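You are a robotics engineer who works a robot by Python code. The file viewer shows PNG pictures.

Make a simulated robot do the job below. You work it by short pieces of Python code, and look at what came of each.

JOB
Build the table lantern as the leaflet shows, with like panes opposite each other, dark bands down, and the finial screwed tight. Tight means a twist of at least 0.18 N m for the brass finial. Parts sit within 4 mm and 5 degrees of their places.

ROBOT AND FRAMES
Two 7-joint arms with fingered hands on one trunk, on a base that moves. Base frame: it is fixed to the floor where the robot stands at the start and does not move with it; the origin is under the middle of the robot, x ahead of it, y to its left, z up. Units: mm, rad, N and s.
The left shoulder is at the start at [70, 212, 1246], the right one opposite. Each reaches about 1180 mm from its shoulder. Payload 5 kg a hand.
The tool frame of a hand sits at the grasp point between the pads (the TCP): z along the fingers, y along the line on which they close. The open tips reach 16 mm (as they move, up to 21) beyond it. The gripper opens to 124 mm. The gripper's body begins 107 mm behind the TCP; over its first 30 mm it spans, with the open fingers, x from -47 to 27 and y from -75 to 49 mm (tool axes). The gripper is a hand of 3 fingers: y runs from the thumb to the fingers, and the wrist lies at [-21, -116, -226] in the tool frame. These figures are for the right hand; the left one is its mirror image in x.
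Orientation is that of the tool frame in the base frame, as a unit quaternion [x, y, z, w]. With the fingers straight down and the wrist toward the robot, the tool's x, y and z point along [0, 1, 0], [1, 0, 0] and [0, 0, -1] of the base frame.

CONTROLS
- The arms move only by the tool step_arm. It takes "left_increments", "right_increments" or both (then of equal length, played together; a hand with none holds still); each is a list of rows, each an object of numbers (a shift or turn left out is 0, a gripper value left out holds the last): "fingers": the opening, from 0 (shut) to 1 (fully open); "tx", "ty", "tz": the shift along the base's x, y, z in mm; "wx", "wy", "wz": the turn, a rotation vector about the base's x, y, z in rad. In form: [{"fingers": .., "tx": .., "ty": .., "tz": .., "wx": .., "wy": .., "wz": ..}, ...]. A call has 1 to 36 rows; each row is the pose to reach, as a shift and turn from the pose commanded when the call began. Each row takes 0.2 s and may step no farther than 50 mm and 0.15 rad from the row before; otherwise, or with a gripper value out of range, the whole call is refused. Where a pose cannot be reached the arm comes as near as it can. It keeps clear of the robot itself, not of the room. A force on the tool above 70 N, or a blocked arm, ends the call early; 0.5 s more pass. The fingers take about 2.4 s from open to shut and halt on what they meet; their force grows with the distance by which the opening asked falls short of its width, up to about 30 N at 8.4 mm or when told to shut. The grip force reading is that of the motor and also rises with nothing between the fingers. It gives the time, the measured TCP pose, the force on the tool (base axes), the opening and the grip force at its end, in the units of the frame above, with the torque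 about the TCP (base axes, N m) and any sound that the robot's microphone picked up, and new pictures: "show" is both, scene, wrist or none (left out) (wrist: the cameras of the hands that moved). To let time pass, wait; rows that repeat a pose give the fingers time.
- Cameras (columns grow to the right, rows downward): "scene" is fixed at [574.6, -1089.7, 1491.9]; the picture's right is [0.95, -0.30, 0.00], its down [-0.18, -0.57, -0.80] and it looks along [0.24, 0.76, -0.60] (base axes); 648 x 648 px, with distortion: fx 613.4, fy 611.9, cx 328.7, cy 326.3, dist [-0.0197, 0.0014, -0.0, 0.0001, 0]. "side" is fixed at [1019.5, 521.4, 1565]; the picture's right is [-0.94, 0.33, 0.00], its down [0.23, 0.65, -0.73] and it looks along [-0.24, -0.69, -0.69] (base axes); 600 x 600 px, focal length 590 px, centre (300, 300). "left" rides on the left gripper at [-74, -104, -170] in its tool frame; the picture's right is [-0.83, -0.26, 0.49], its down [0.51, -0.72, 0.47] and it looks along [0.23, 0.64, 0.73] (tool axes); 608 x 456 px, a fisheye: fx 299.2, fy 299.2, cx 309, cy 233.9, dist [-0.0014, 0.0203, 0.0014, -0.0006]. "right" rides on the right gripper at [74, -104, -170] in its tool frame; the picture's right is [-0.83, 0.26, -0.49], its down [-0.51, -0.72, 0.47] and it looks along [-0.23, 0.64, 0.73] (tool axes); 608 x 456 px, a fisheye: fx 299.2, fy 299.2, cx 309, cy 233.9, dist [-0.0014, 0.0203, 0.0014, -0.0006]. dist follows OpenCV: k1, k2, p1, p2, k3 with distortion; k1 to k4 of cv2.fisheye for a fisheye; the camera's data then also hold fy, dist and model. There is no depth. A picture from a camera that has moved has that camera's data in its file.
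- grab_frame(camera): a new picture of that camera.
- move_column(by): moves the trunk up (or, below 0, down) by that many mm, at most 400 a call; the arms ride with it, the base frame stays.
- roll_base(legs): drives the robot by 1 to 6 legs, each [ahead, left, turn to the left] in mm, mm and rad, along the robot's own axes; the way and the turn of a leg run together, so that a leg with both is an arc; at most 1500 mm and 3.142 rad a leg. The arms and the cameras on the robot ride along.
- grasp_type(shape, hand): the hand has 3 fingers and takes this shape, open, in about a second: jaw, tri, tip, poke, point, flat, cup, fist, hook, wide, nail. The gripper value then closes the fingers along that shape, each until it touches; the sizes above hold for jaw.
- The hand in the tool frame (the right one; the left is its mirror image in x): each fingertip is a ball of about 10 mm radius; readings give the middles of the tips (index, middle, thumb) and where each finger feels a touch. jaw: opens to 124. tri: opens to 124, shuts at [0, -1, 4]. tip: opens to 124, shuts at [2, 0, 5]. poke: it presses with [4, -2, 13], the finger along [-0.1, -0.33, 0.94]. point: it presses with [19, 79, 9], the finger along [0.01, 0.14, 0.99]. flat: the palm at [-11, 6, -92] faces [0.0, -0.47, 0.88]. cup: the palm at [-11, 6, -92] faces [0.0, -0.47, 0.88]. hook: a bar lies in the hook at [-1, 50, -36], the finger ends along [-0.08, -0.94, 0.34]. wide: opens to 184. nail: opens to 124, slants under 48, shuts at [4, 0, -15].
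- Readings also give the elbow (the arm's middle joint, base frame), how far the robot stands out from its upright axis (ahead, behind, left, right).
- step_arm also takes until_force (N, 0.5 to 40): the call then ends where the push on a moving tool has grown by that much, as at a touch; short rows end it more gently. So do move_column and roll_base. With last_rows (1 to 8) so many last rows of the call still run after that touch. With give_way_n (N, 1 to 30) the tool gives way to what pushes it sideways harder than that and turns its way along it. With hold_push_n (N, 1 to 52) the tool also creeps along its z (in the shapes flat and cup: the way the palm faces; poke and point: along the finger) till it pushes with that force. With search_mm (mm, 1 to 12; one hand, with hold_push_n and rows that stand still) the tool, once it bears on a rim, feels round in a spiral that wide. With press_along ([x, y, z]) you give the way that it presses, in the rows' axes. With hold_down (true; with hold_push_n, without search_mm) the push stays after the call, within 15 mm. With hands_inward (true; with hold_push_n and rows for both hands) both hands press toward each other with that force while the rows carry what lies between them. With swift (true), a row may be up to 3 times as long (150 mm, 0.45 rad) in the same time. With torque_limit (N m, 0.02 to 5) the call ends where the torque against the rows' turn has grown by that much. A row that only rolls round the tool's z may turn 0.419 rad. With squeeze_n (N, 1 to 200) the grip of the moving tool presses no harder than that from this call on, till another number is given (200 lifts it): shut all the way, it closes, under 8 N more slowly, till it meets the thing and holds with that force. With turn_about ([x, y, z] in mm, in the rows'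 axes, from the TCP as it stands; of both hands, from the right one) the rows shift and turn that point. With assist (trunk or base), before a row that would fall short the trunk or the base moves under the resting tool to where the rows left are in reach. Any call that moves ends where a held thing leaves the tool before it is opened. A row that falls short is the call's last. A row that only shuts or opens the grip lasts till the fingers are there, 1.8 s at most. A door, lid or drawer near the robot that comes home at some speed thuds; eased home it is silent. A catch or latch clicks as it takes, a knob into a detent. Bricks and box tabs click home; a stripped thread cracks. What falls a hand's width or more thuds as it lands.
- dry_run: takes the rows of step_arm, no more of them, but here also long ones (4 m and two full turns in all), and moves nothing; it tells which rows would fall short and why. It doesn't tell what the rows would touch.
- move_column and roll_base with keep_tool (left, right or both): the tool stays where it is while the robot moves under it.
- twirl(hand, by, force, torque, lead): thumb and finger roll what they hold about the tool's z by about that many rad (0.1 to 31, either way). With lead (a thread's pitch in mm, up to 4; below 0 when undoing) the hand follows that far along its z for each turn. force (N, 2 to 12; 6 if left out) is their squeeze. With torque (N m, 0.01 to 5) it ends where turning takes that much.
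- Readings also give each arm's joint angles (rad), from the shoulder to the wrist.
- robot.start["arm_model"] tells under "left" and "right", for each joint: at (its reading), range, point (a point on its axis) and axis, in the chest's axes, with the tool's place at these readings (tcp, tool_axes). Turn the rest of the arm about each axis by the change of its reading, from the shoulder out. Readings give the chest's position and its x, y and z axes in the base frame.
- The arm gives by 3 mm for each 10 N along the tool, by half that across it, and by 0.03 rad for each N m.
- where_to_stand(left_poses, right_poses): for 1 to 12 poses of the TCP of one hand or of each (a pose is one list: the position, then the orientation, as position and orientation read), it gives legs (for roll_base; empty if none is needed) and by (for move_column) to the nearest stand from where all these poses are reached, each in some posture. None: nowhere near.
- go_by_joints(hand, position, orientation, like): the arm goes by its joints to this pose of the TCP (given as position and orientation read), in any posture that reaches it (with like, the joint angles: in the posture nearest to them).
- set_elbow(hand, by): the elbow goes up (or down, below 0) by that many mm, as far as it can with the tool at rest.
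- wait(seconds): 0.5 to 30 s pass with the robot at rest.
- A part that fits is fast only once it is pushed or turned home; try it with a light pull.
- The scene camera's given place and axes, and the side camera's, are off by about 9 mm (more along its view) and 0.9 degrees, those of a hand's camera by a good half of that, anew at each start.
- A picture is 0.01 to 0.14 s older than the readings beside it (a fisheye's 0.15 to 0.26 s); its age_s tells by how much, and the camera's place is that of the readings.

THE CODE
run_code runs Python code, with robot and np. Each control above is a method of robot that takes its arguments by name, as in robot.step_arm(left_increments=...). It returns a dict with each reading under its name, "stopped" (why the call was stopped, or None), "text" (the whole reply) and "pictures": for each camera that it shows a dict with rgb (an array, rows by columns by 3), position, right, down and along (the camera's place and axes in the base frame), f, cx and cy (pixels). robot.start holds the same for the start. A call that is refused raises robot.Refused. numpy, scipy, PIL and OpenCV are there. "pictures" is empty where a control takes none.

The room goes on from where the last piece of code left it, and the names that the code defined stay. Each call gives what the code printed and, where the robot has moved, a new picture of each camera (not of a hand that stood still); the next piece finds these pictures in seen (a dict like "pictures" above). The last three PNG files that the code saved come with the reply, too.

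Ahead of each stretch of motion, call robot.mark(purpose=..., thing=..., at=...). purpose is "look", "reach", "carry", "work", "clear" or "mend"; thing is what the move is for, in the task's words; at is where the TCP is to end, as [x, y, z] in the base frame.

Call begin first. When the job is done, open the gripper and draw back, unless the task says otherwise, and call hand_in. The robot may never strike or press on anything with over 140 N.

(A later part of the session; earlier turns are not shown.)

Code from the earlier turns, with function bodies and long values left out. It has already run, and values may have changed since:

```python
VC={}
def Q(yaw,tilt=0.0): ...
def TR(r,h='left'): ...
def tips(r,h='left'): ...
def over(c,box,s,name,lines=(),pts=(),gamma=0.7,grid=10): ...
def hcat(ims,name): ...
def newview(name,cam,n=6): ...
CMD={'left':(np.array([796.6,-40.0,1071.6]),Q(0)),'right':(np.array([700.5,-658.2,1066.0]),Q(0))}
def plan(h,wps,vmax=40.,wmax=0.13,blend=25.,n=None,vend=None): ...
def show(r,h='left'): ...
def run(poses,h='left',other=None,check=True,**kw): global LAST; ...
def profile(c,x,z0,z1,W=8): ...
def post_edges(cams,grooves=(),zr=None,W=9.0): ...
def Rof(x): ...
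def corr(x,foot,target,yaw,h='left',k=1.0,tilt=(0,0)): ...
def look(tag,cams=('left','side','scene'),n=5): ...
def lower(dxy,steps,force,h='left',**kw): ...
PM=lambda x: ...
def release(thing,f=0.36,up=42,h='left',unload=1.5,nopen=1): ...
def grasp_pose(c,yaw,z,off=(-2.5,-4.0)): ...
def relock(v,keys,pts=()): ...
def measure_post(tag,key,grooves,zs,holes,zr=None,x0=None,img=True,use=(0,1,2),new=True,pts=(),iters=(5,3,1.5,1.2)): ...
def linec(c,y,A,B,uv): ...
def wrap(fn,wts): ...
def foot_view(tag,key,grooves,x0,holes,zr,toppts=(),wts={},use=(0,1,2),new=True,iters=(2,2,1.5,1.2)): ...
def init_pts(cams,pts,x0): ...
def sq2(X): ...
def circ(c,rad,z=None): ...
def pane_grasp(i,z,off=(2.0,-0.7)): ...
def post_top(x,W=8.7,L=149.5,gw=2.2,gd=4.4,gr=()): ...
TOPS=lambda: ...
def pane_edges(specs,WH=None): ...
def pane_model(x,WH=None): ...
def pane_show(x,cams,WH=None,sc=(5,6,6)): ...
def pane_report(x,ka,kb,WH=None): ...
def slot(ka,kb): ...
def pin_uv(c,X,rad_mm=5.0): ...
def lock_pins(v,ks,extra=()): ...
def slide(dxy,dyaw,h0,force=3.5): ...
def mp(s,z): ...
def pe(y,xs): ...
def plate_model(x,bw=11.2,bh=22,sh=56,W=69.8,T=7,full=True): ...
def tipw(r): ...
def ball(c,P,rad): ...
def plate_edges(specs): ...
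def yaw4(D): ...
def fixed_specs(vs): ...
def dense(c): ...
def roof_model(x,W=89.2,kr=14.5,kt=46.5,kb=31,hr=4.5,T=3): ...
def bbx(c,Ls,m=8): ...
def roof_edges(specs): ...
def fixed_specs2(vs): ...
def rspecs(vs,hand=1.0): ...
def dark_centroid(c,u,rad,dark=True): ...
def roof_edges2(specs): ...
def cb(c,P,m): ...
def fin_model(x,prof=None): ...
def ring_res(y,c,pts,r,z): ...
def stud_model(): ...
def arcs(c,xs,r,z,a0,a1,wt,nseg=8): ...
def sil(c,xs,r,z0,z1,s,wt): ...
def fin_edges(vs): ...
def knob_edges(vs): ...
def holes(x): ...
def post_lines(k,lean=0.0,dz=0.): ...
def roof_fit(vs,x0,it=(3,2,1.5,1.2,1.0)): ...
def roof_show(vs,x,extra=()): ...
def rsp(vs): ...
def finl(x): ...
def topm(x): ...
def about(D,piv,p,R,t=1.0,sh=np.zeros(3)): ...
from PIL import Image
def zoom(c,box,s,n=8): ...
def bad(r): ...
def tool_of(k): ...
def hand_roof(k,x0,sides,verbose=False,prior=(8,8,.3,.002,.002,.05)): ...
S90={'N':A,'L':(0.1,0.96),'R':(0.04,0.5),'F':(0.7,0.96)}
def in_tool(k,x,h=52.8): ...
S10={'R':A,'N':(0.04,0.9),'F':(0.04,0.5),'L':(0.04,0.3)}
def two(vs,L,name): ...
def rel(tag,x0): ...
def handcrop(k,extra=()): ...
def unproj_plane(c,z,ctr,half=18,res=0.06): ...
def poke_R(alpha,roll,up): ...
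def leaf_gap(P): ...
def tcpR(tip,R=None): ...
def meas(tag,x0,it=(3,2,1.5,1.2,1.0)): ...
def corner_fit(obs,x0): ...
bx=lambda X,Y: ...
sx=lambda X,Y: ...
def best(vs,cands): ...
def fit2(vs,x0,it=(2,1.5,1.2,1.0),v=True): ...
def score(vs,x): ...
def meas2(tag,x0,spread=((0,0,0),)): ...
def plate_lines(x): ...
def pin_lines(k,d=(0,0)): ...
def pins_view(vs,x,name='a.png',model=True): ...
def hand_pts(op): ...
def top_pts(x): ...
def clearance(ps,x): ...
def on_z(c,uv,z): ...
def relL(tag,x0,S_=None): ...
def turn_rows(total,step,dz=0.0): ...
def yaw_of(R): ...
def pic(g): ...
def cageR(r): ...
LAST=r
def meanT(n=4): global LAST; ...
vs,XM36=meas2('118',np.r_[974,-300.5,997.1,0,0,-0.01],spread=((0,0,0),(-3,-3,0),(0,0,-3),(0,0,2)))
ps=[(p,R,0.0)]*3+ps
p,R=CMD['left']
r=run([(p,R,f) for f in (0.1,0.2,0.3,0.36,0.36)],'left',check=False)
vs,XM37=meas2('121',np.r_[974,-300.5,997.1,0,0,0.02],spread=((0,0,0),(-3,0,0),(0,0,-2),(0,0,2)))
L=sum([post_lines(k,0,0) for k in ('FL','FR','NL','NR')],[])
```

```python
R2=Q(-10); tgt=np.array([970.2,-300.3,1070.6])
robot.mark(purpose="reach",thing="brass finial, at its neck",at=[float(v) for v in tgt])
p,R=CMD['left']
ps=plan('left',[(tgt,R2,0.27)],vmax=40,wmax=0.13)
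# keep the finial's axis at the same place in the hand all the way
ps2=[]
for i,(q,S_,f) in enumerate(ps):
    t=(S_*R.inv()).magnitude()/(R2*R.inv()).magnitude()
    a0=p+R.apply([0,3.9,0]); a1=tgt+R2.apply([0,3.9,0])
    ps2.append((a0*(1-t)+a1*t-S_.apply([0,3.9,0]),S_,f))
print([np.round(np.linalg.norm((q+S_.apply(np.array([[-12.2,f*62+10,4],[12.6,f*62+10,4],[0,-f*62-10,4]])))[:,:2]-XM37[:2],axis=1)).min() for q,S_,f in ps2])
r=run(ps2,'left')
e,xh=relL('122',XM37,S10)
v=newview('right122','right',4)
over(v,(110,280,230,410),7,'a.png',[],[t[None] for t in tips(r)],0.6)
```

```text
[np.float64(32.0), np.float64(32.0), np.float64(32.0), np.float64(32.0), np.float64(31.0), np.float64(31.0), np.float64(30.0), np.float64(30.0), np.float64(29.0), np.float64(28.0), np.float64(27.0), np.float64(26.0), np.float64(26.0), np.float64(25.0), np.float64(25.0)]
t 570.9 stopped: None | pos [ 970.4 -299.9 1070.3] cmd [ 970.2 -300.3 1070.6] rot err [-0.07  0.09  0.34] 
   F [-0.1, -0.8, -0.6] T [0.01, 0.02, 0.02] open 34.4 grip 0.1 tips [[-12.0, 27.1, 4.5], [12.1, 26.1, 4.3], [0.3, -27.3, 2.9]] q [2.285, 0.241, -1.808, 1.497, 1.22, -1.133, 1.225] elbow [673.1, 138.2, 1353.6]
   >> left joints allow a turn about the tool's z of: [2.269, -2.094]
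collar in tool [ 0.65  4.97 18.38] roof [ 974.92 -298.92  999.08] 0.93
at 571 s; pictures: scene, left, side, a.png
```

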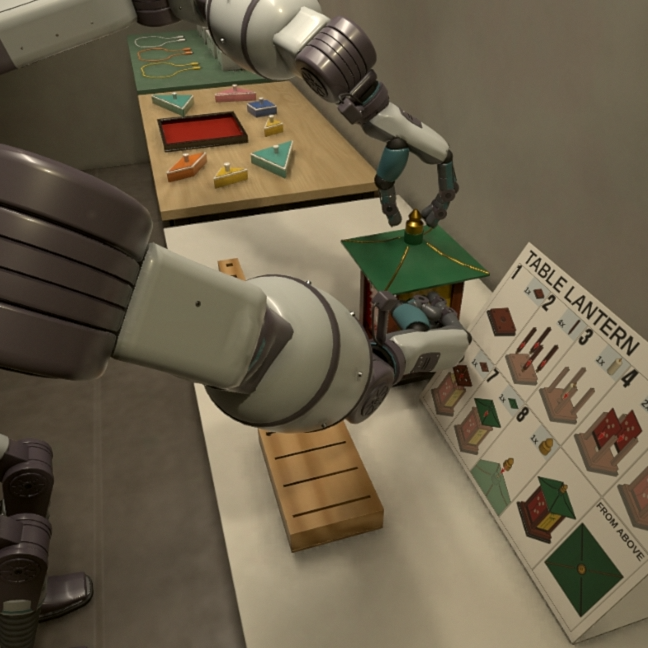

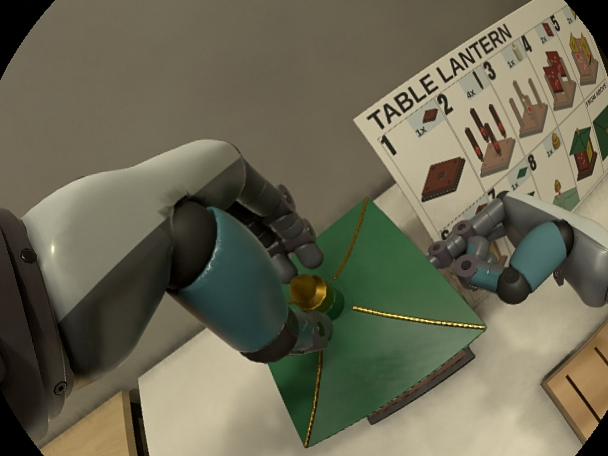

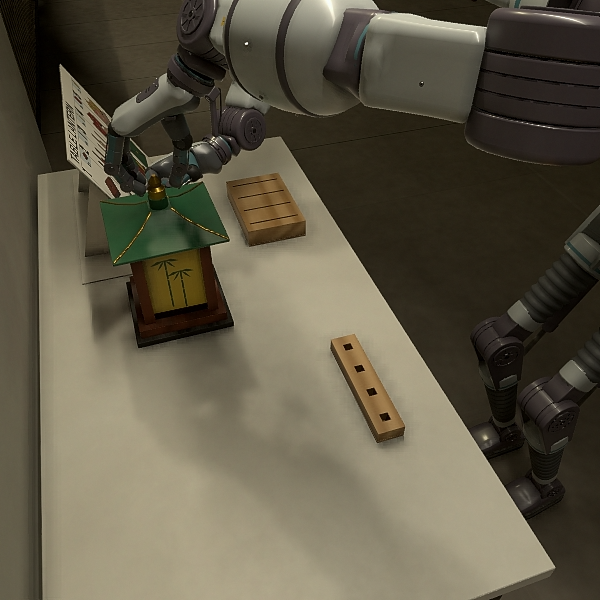

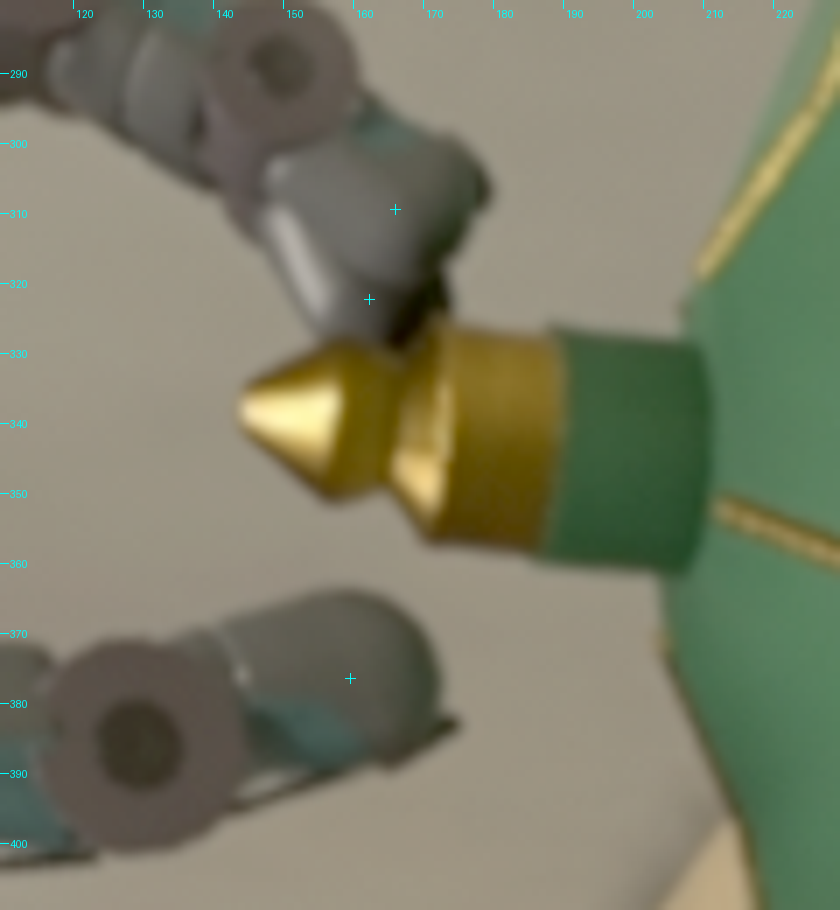

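```python
p,R=CMD['left']
p2=p+R.apply([0,0.5,0])
r=run([(p2,R,f) for f in (0.20,0.14,0.09,0.04,0.0,0.0)],'left',squeeze_n=20)
print(cageR(r))
tc=r.get('left_touch')
if tc and all(t is not None for t in tc) and abs(cageR(r)[0][0])<3:
    p,R=CMD['left']; ax=p+R.apply([0.3,3.5,0])
    robot.mark(purpose="work",thing="brass finial: check that it is tight",at=[float(v) for v in p])
    ps=turn_rows(0.63,0.07,dz=0.3)
    ps=[(q+S_.apply([3.5,0,0])*min(1,(i+1)/8),S_,0.0) for i,(q,S_,f) in enumerate(ps)]
    r=run(ps,'left',torque_limit=0.24)
    print(yaw_of(TR(r)[1]),cageR(r))
    e,xh=relL('123',XM37,S10)
    handcrop('left123').save('a.png')
```

```text
t 573.4 stopped: None | pos [ 971.  -300.3 1068.5] cmd [ 970.69 -300.39 1070.6 ] rot err [-0.18 -0.15  0.34] 
   F [0.8, 0.2, 0.7] T [0.06, -0.12, -0.01] open 14.2 grip 15.6 tips [[-11.7, 12.8, 4.3], [11.5, 15.9, 5.5], [-1.1, -15.8, 2.8]] q [2.285, 0.241, -1.81, 1.499, 1.215, -1.131, 1.227] elbow [670.8, 137.9, 1354.6]
   >> left_mean force: [0.63, 0.14, 0.48]
   >> left_touch: [[-8.7, 9.9, 8.4], [7.7, 12.2, 14.9], [-1.1, -7.6, 1.4]]
   >> left joints allow a turn about the tool's z of: [2.269, -2.094]
(array([1.6, 1.5]), 17.49)
t 576.6 stopped: None | pos [ 975.6 -294.7 1070.6] cmd [ 974.07 -295.96 1070.77] rot err [-0.59 -0.36  0.4 ] 
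   F [1.6, -0.1, 0.3] T [-0.21, -0.09, 0.04] open 6.6 grip 19.7 tips [[-13.7, 14.5, 5.0], [13.6, 6.4, 1.5], [6.8, -9.9, 1.6]] q [2.196, 0.328, -1.698, 1.429, 1.504, -0.894, 0.377] elbow [673.0, 178.8, 1312.1]
   >> left_touch: [[-10.7, 9.2, 6.9], [8.2, 1.5, 9.9], [2.7, -6.4, 0.4]]
   >> left joints allow a turn about the tool's z of: [1.745, -2.618]
-45.6939179409 (array([-2.1,  3.4]), 16.03)
collar in tool [-5.3   1.46 18.55] roof [ 974.15 -299.6   999.02] -0.58
at 577 s; pictures: scene, left, side, a.png
```

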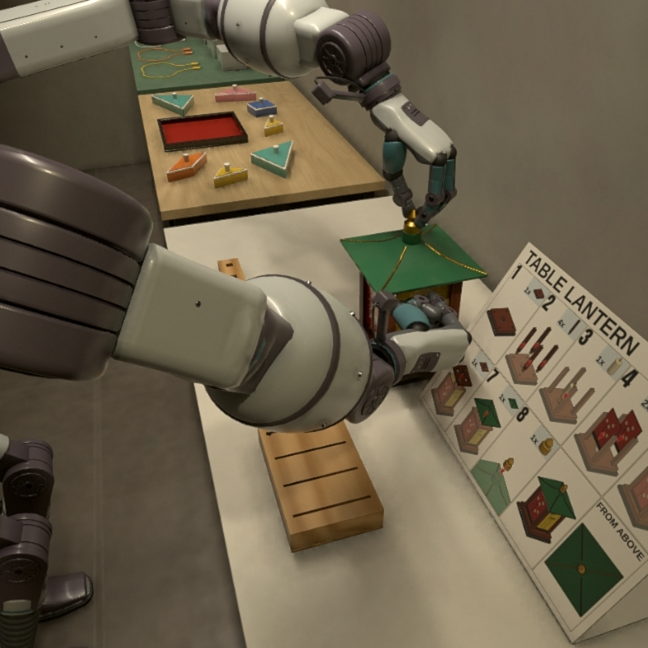

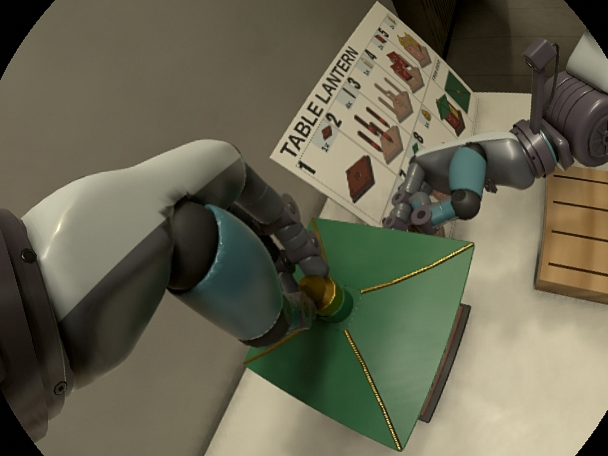

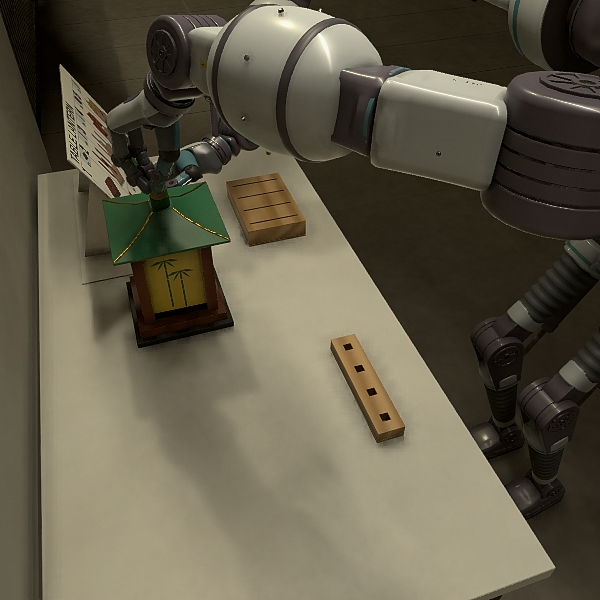

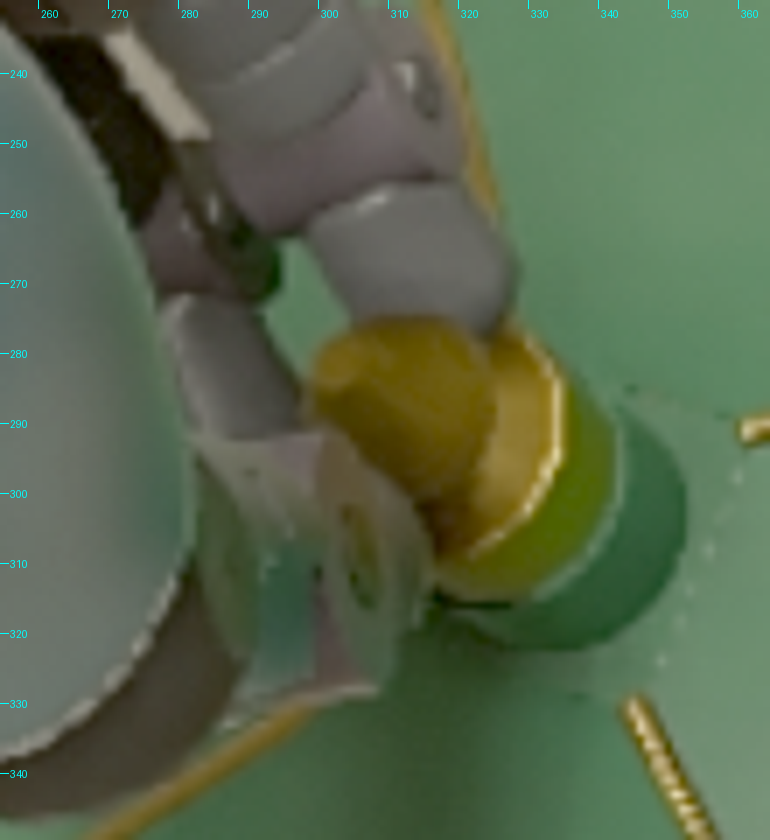

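```python
p,R=CMD['left']
robot.mark(purpose="clear",thing="brass finial",at=[float(p[0]),float(p[1]),1125.])
ps=[(p,R,f) for f in (0.12,0.24,0.36)]+[(p+[0,0,z],R,f) for z,f in ((4,0.44),(14,0.5),(30,0.55),(45,0.58),(54,0.6))]
r=run(ps,'left',squeeze_n=200)
vs,XM38=meas2('124',XM37,spread=((0,0,0),(-3,0,0),(0,0,-2),(0,0,2)))
```

```text
t 580.3 stopped: None | pos [ 975.  -295.8 1124.4] cmd [ 974.07 -295.96 1124.77] rot err [-0.04  0.11  0.4 ] 
   F [0.2, -0.6, 0.0] T [0.0, 0.03, 0.03] open 72.1 grip 0.0 tips [[-11.9, 46.1, 5.4], [11.7, 46.9, 5.4], [0.1, -48.3, 3.0]] q [2.239, 0.318, -1.672, 1.398, 1.574, -0.953, 0.339] elbow [667.3, 176.3, 1343.3]
   >> left joints allow a turn about the tool's z of: [1.571, -2.618]
scores [np.float64(0.76), np.float64(0.76), np.float64(0.76), np.float64(0.75)]
fit [ 975.06 -300.24  997.07] tilt/yaw deg [0.02 0.2  0.97] shape [] | sd [0.1  0.16 0.1 ] [0.09 0.11 0.1 ]
  edge res [(0, 22, -0.22, 0.27), (1, 23, -0.04, 0.3), (2, 19, 0.04, 0.21), (3, 24, 0.09, 0.08), (4, 22, 0.12, 0.33), (5, 10, 0.12, 0.18), (6, 24, -0.0, 0.08), (7, 24, 0.03, 0.2)]
FL hole - post top [-1.3  1.8  0.1]
FR hole - post top [2.  1.6 0. ]
NL hole - post top [-1.5 -1.8  0.5]
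NR hole - post top [ 1.5 -2.6  0.6]
at 580 s; pictures: scene, left, side, b.png, a.png
```

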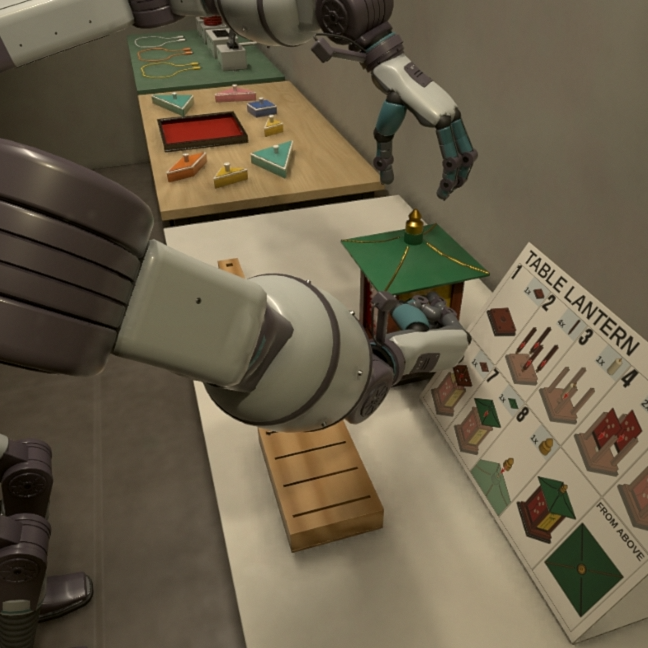

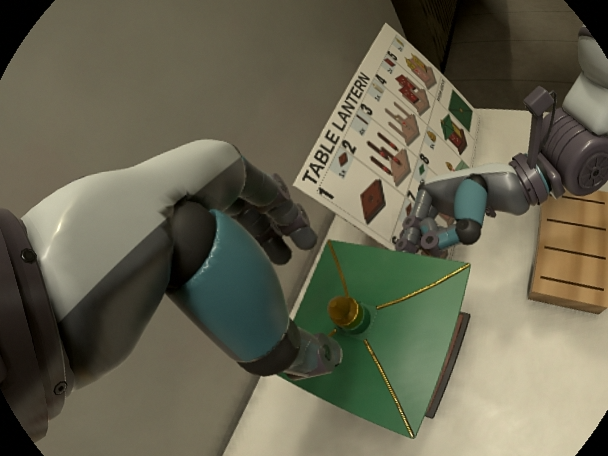

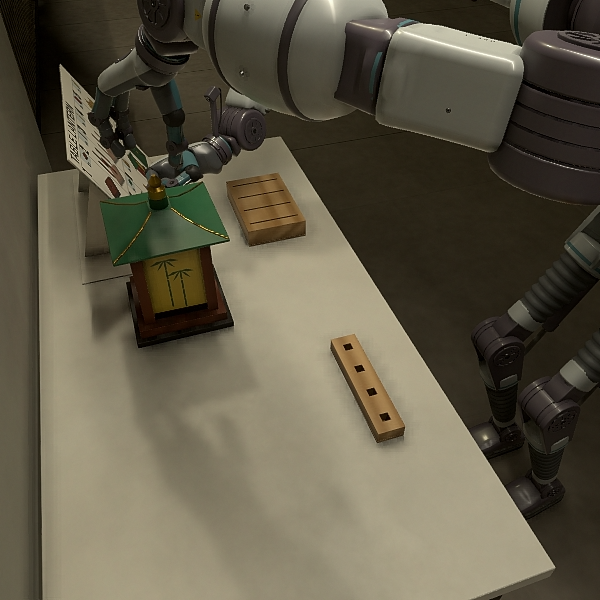

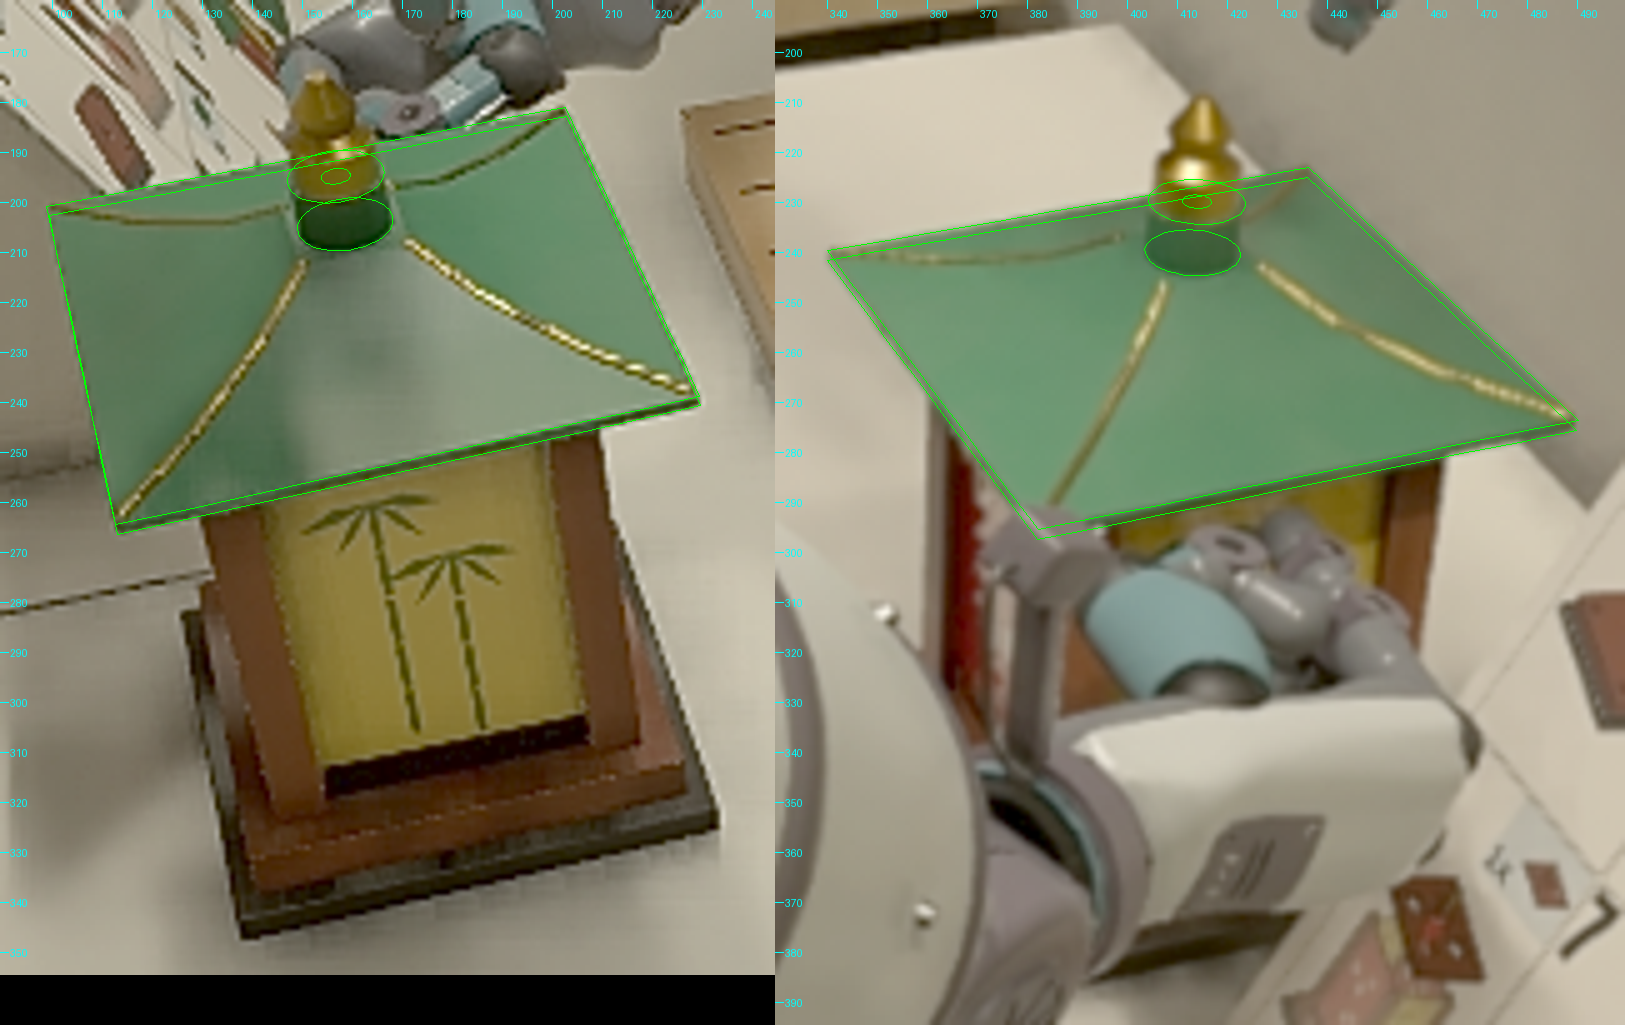

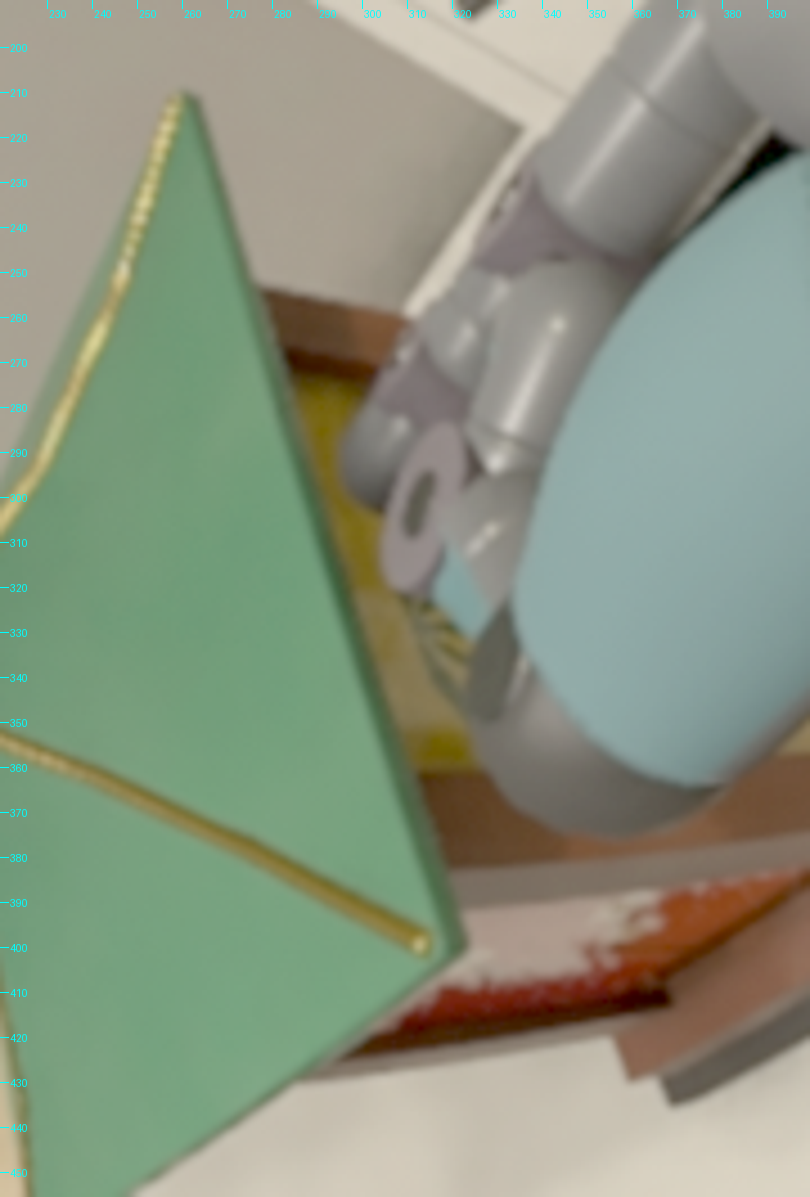

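```python
pR,RR=CMD['right']; pL,RL=CMD['left']
wR=[(tcpR((958,-440,976)),RR),(tcpR((880,-520,990)),RR),(tcpR((770,-570,1010)),RR)]
psR=plan('right',wR,vmax=28,blend=15)
n=len(psR)
psL=plan('left',[(pL+[-25,15,25],RL,0.7),(np.array([800,-150,1170.]),Q(-35),1.0)],n=n)
print(n,[np.round(q).tolist() for q,_,_ in psR])
robot.mark(purpose="clear",thing="table lantern",at=[800.,-150.,1170.])
r=run(psL,'left',other=('right',psR)); show(r,'right')
vs=look('125',cams=('left','side','scene','right'),n=6)
Image.fromarray(np.uint8(np.clip(255*(np.asarray(vs[3]['rgb'],float)/255)**0.6,0,255))).resize((1216,912),Image.LANCZOS).save('a.png')
L=sum([post_lines(k,0,0) for k in ('FL','FR','NL','NR')],[])
hcat([over(vs[1],(90,160,245,355),5,None,[],[],0.5),over(vs[2],(330,190,500,395),5,None,[],[],0.5)],'b.png')
two(vs,L,'c.png')
```

```text
13 [[966.0, -399.0, 970.0], [964.0, -420.0, 969.0], [957.0, -444.0, 969.0], [940.0, -463.0, 972.0], [922.0, -481.0, 975.0], [905.0, -500.0, 979.0], [886.0, -517.0, 982.0], [865.0, -530.0, 986.0], [842.0, -541.0, 990.0], [819.0, -551.0, 994.0], [796.0, -562.0, 998.0], [778.0, -570.0, 1001.0], [773.0, -572.0, 1003.0]]
t 583.7 stopped: None | pos [ 800.9 -149.  1170.9] cmd [ 800. -150. 1170.] rot err [-0.15 -0.21  0.28] 
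   F [0.4, 0.8, -0.2] T [-0.03, 0.0, -0.01] open 118.2 grip 0.0 tips [[-11.9, 71.5, 3.4], [12.6, 72.8, 4.8], [0.0, -72.3, 1.2]] q [2.416, 0.731, -1.688, 2.047, 1.435, -1.082, 0.81] elbow [567.4, 350.7, 1384.3]
   >> left joints allow a turn about the tool's z of: [3.491, -2.793]
   >> right joints allow a turn about the tool's z of: [0.698, -6.283]
t 583.7 stopped: None | pos [ 773.3 -571.7 1002.8] cmd [ 772.61 -572.22 1002.5 ] rot err [ 0.03  0.26 -0.24] 
   F [-0.1, -0.2, 0.1] T [0.02, 0.0, 0.01] open 0.0 grip 0.0 tips [[5.4, 0.4, 4.4], [-13.3, -4.3, -56.4], [8.5, -3.8, -49.6]] q [0.199, 1.808, -0.435, 1.981, 1.176, 0.485, 2.128] elbow [265.9, -832.6, 1335.3]
   >> left joints allow a turn about the tool's z of: [3.491, -2.793]
   >> right joints allow a turn about the tool's z of: [0.698, -6.283]
at 584 s; pictures: scene, right, left, side, a.png, b.png, c.png
```

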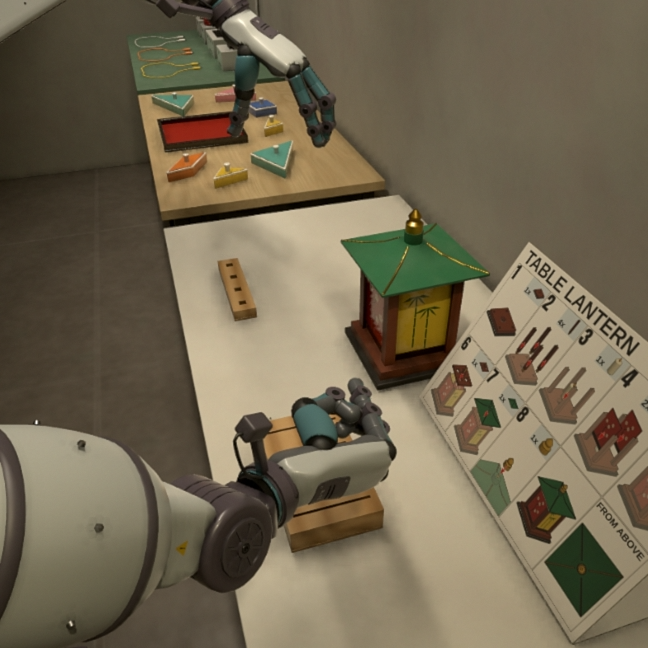

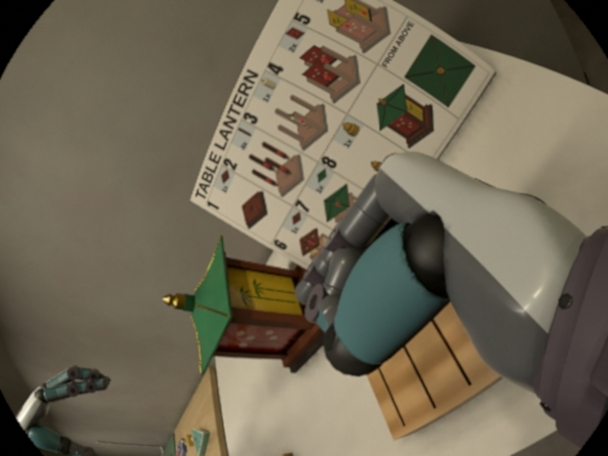

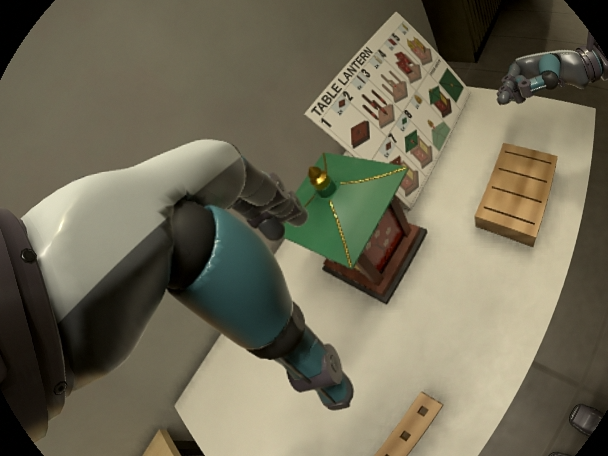

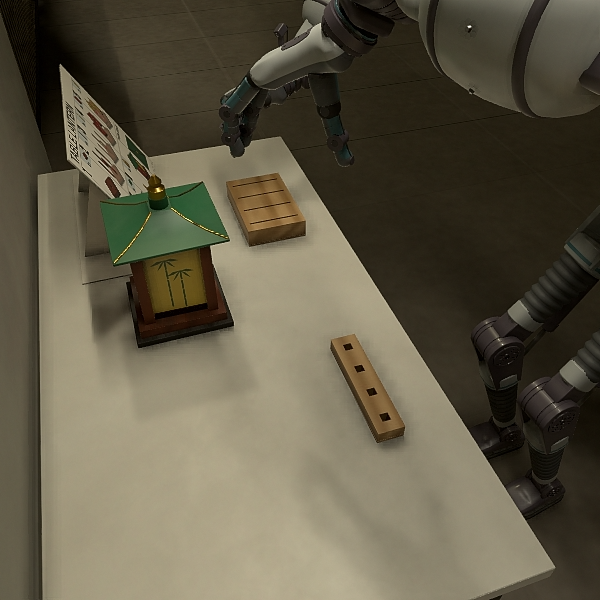

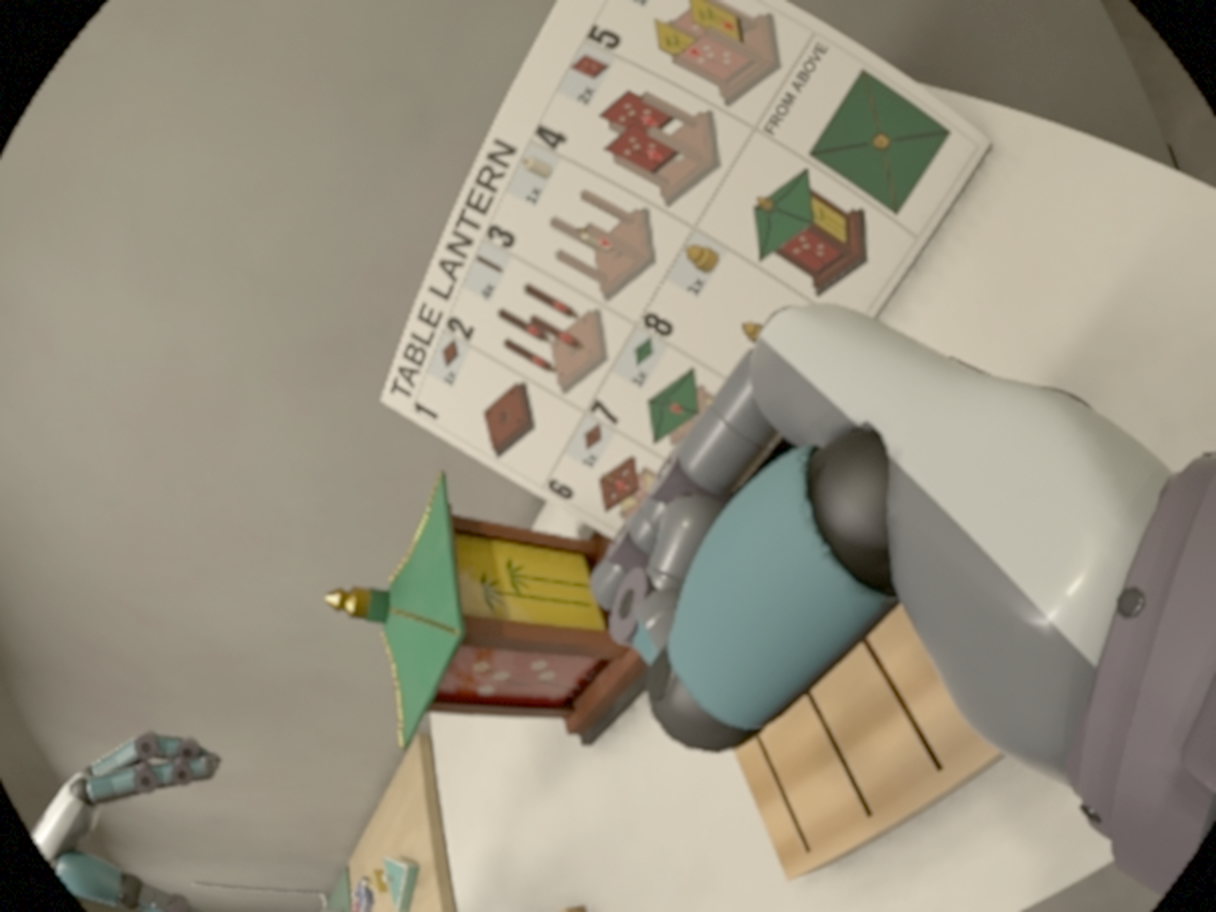

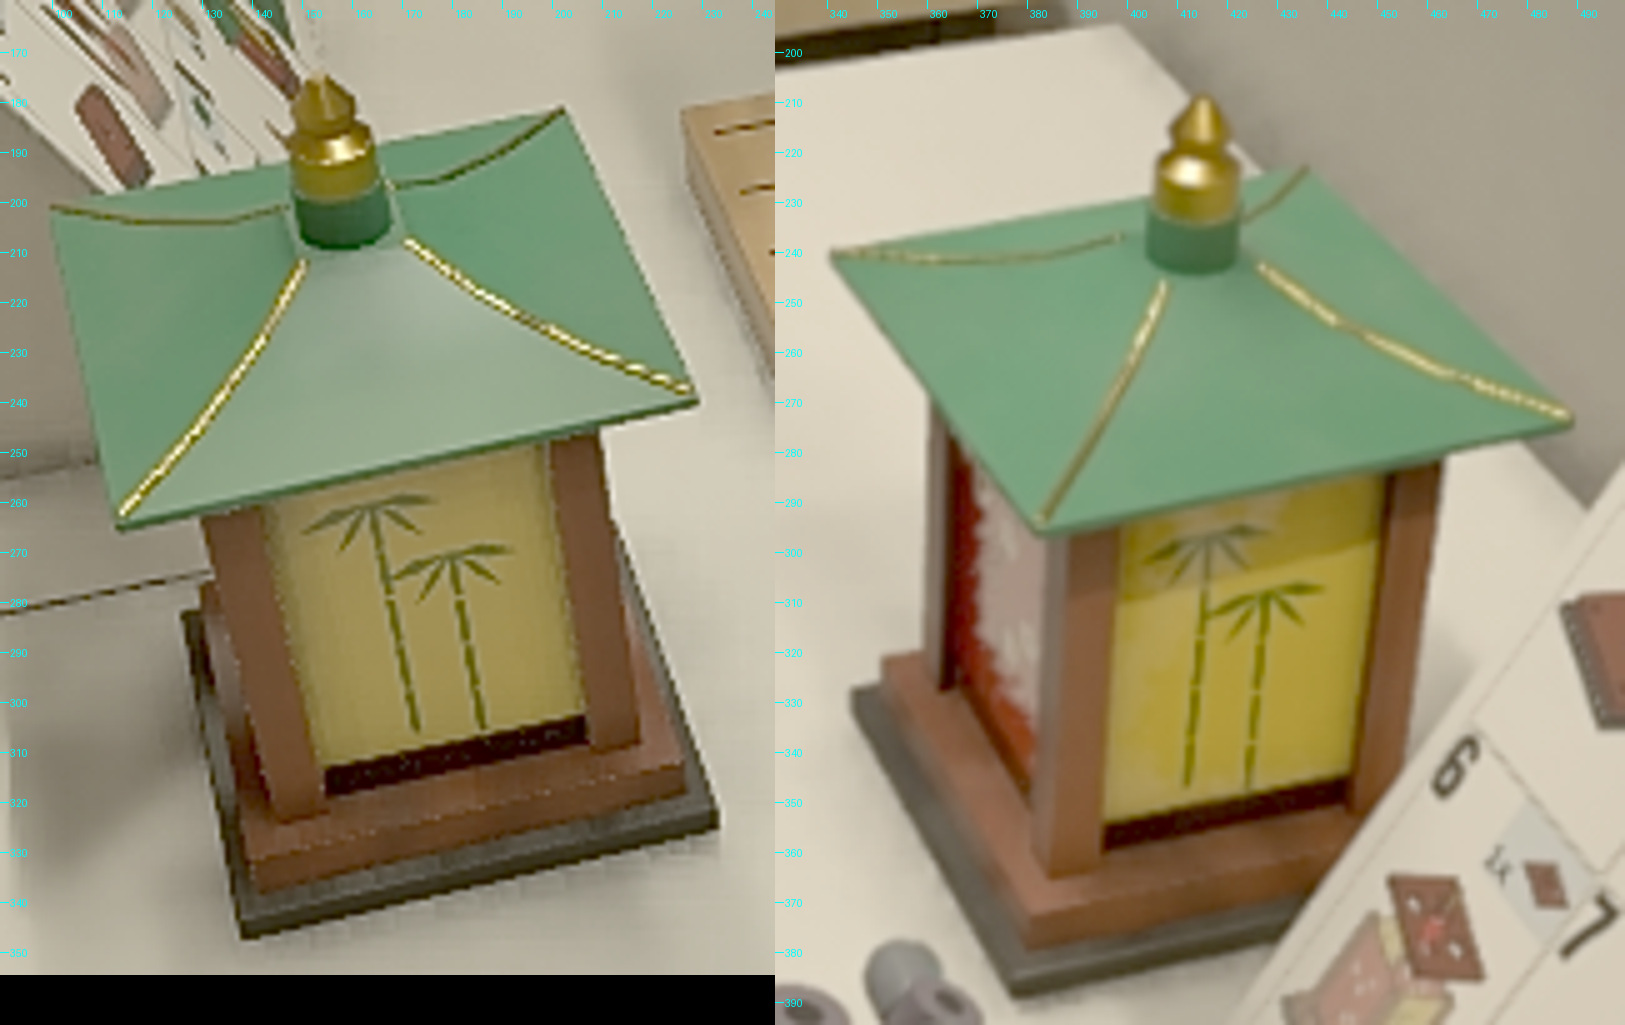

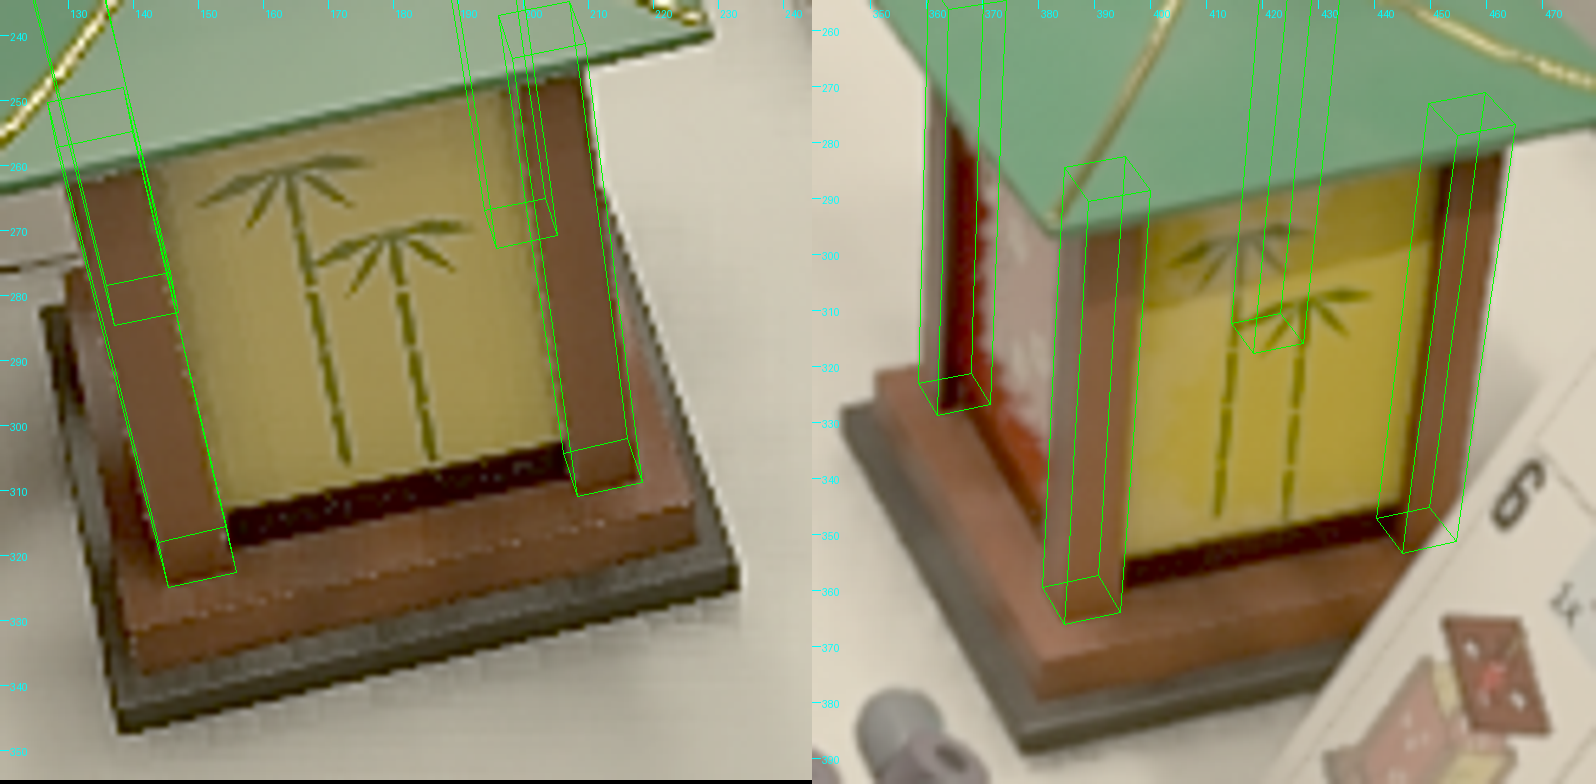

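```python
L=sum([post_lines(k,0,0) for k in ('NL','NR')],[])
hcat([over(vs[0],(330,170,440,310),7,None,L,[],0.45),over(vs[3],(190,240,335,380),7,None,L,[],0.45)],'a.png')
hcat([over(VC['scene53'],(335,235,495,395),5,None,[],[],0.5),over(vs[2],(335,235,495,395),5,None,[],[],0.5)],'b.png')
hcat([over(VC['side53'],(90,200,245,355),5,None,[],[],0.5),over(vs[1],(90,200,245,355),5,None,[],[],0.5)],'c.png')
x=fit2(vs,XM38,it=(1.5,1.2,1.0))
```

```text
fit [ 974.93 -300.25  997.1 ] tilt/yaw deg [0.05 0.11 1.  ] shape [] | sd [0.09 0.15 0.09] [0.08 0.1  0.1 ]
  edge res [(0, 23, -0.14, 0.23), (1, 21, -0.02, 0.27), (2, 19, 0.01, 0.34), (3, 24, -0.02, 0.09), (4, 22, 0.06, 0.3), (5, 16, 0.05, 0.16), (6, 24, 0.0, 0.08), (7, 23, 0.02, 0.17)]
FL hole - post top [-1.4  1.9  0.2]
FR hole - post top [1.9 1.7 0.1]
NL hole - post top [-1.6 -1.9  0.5]
NR hole - post top [ 1.4 -2.6  0.5]
at 584 s; pictures: a.png, b.png, c.png
```

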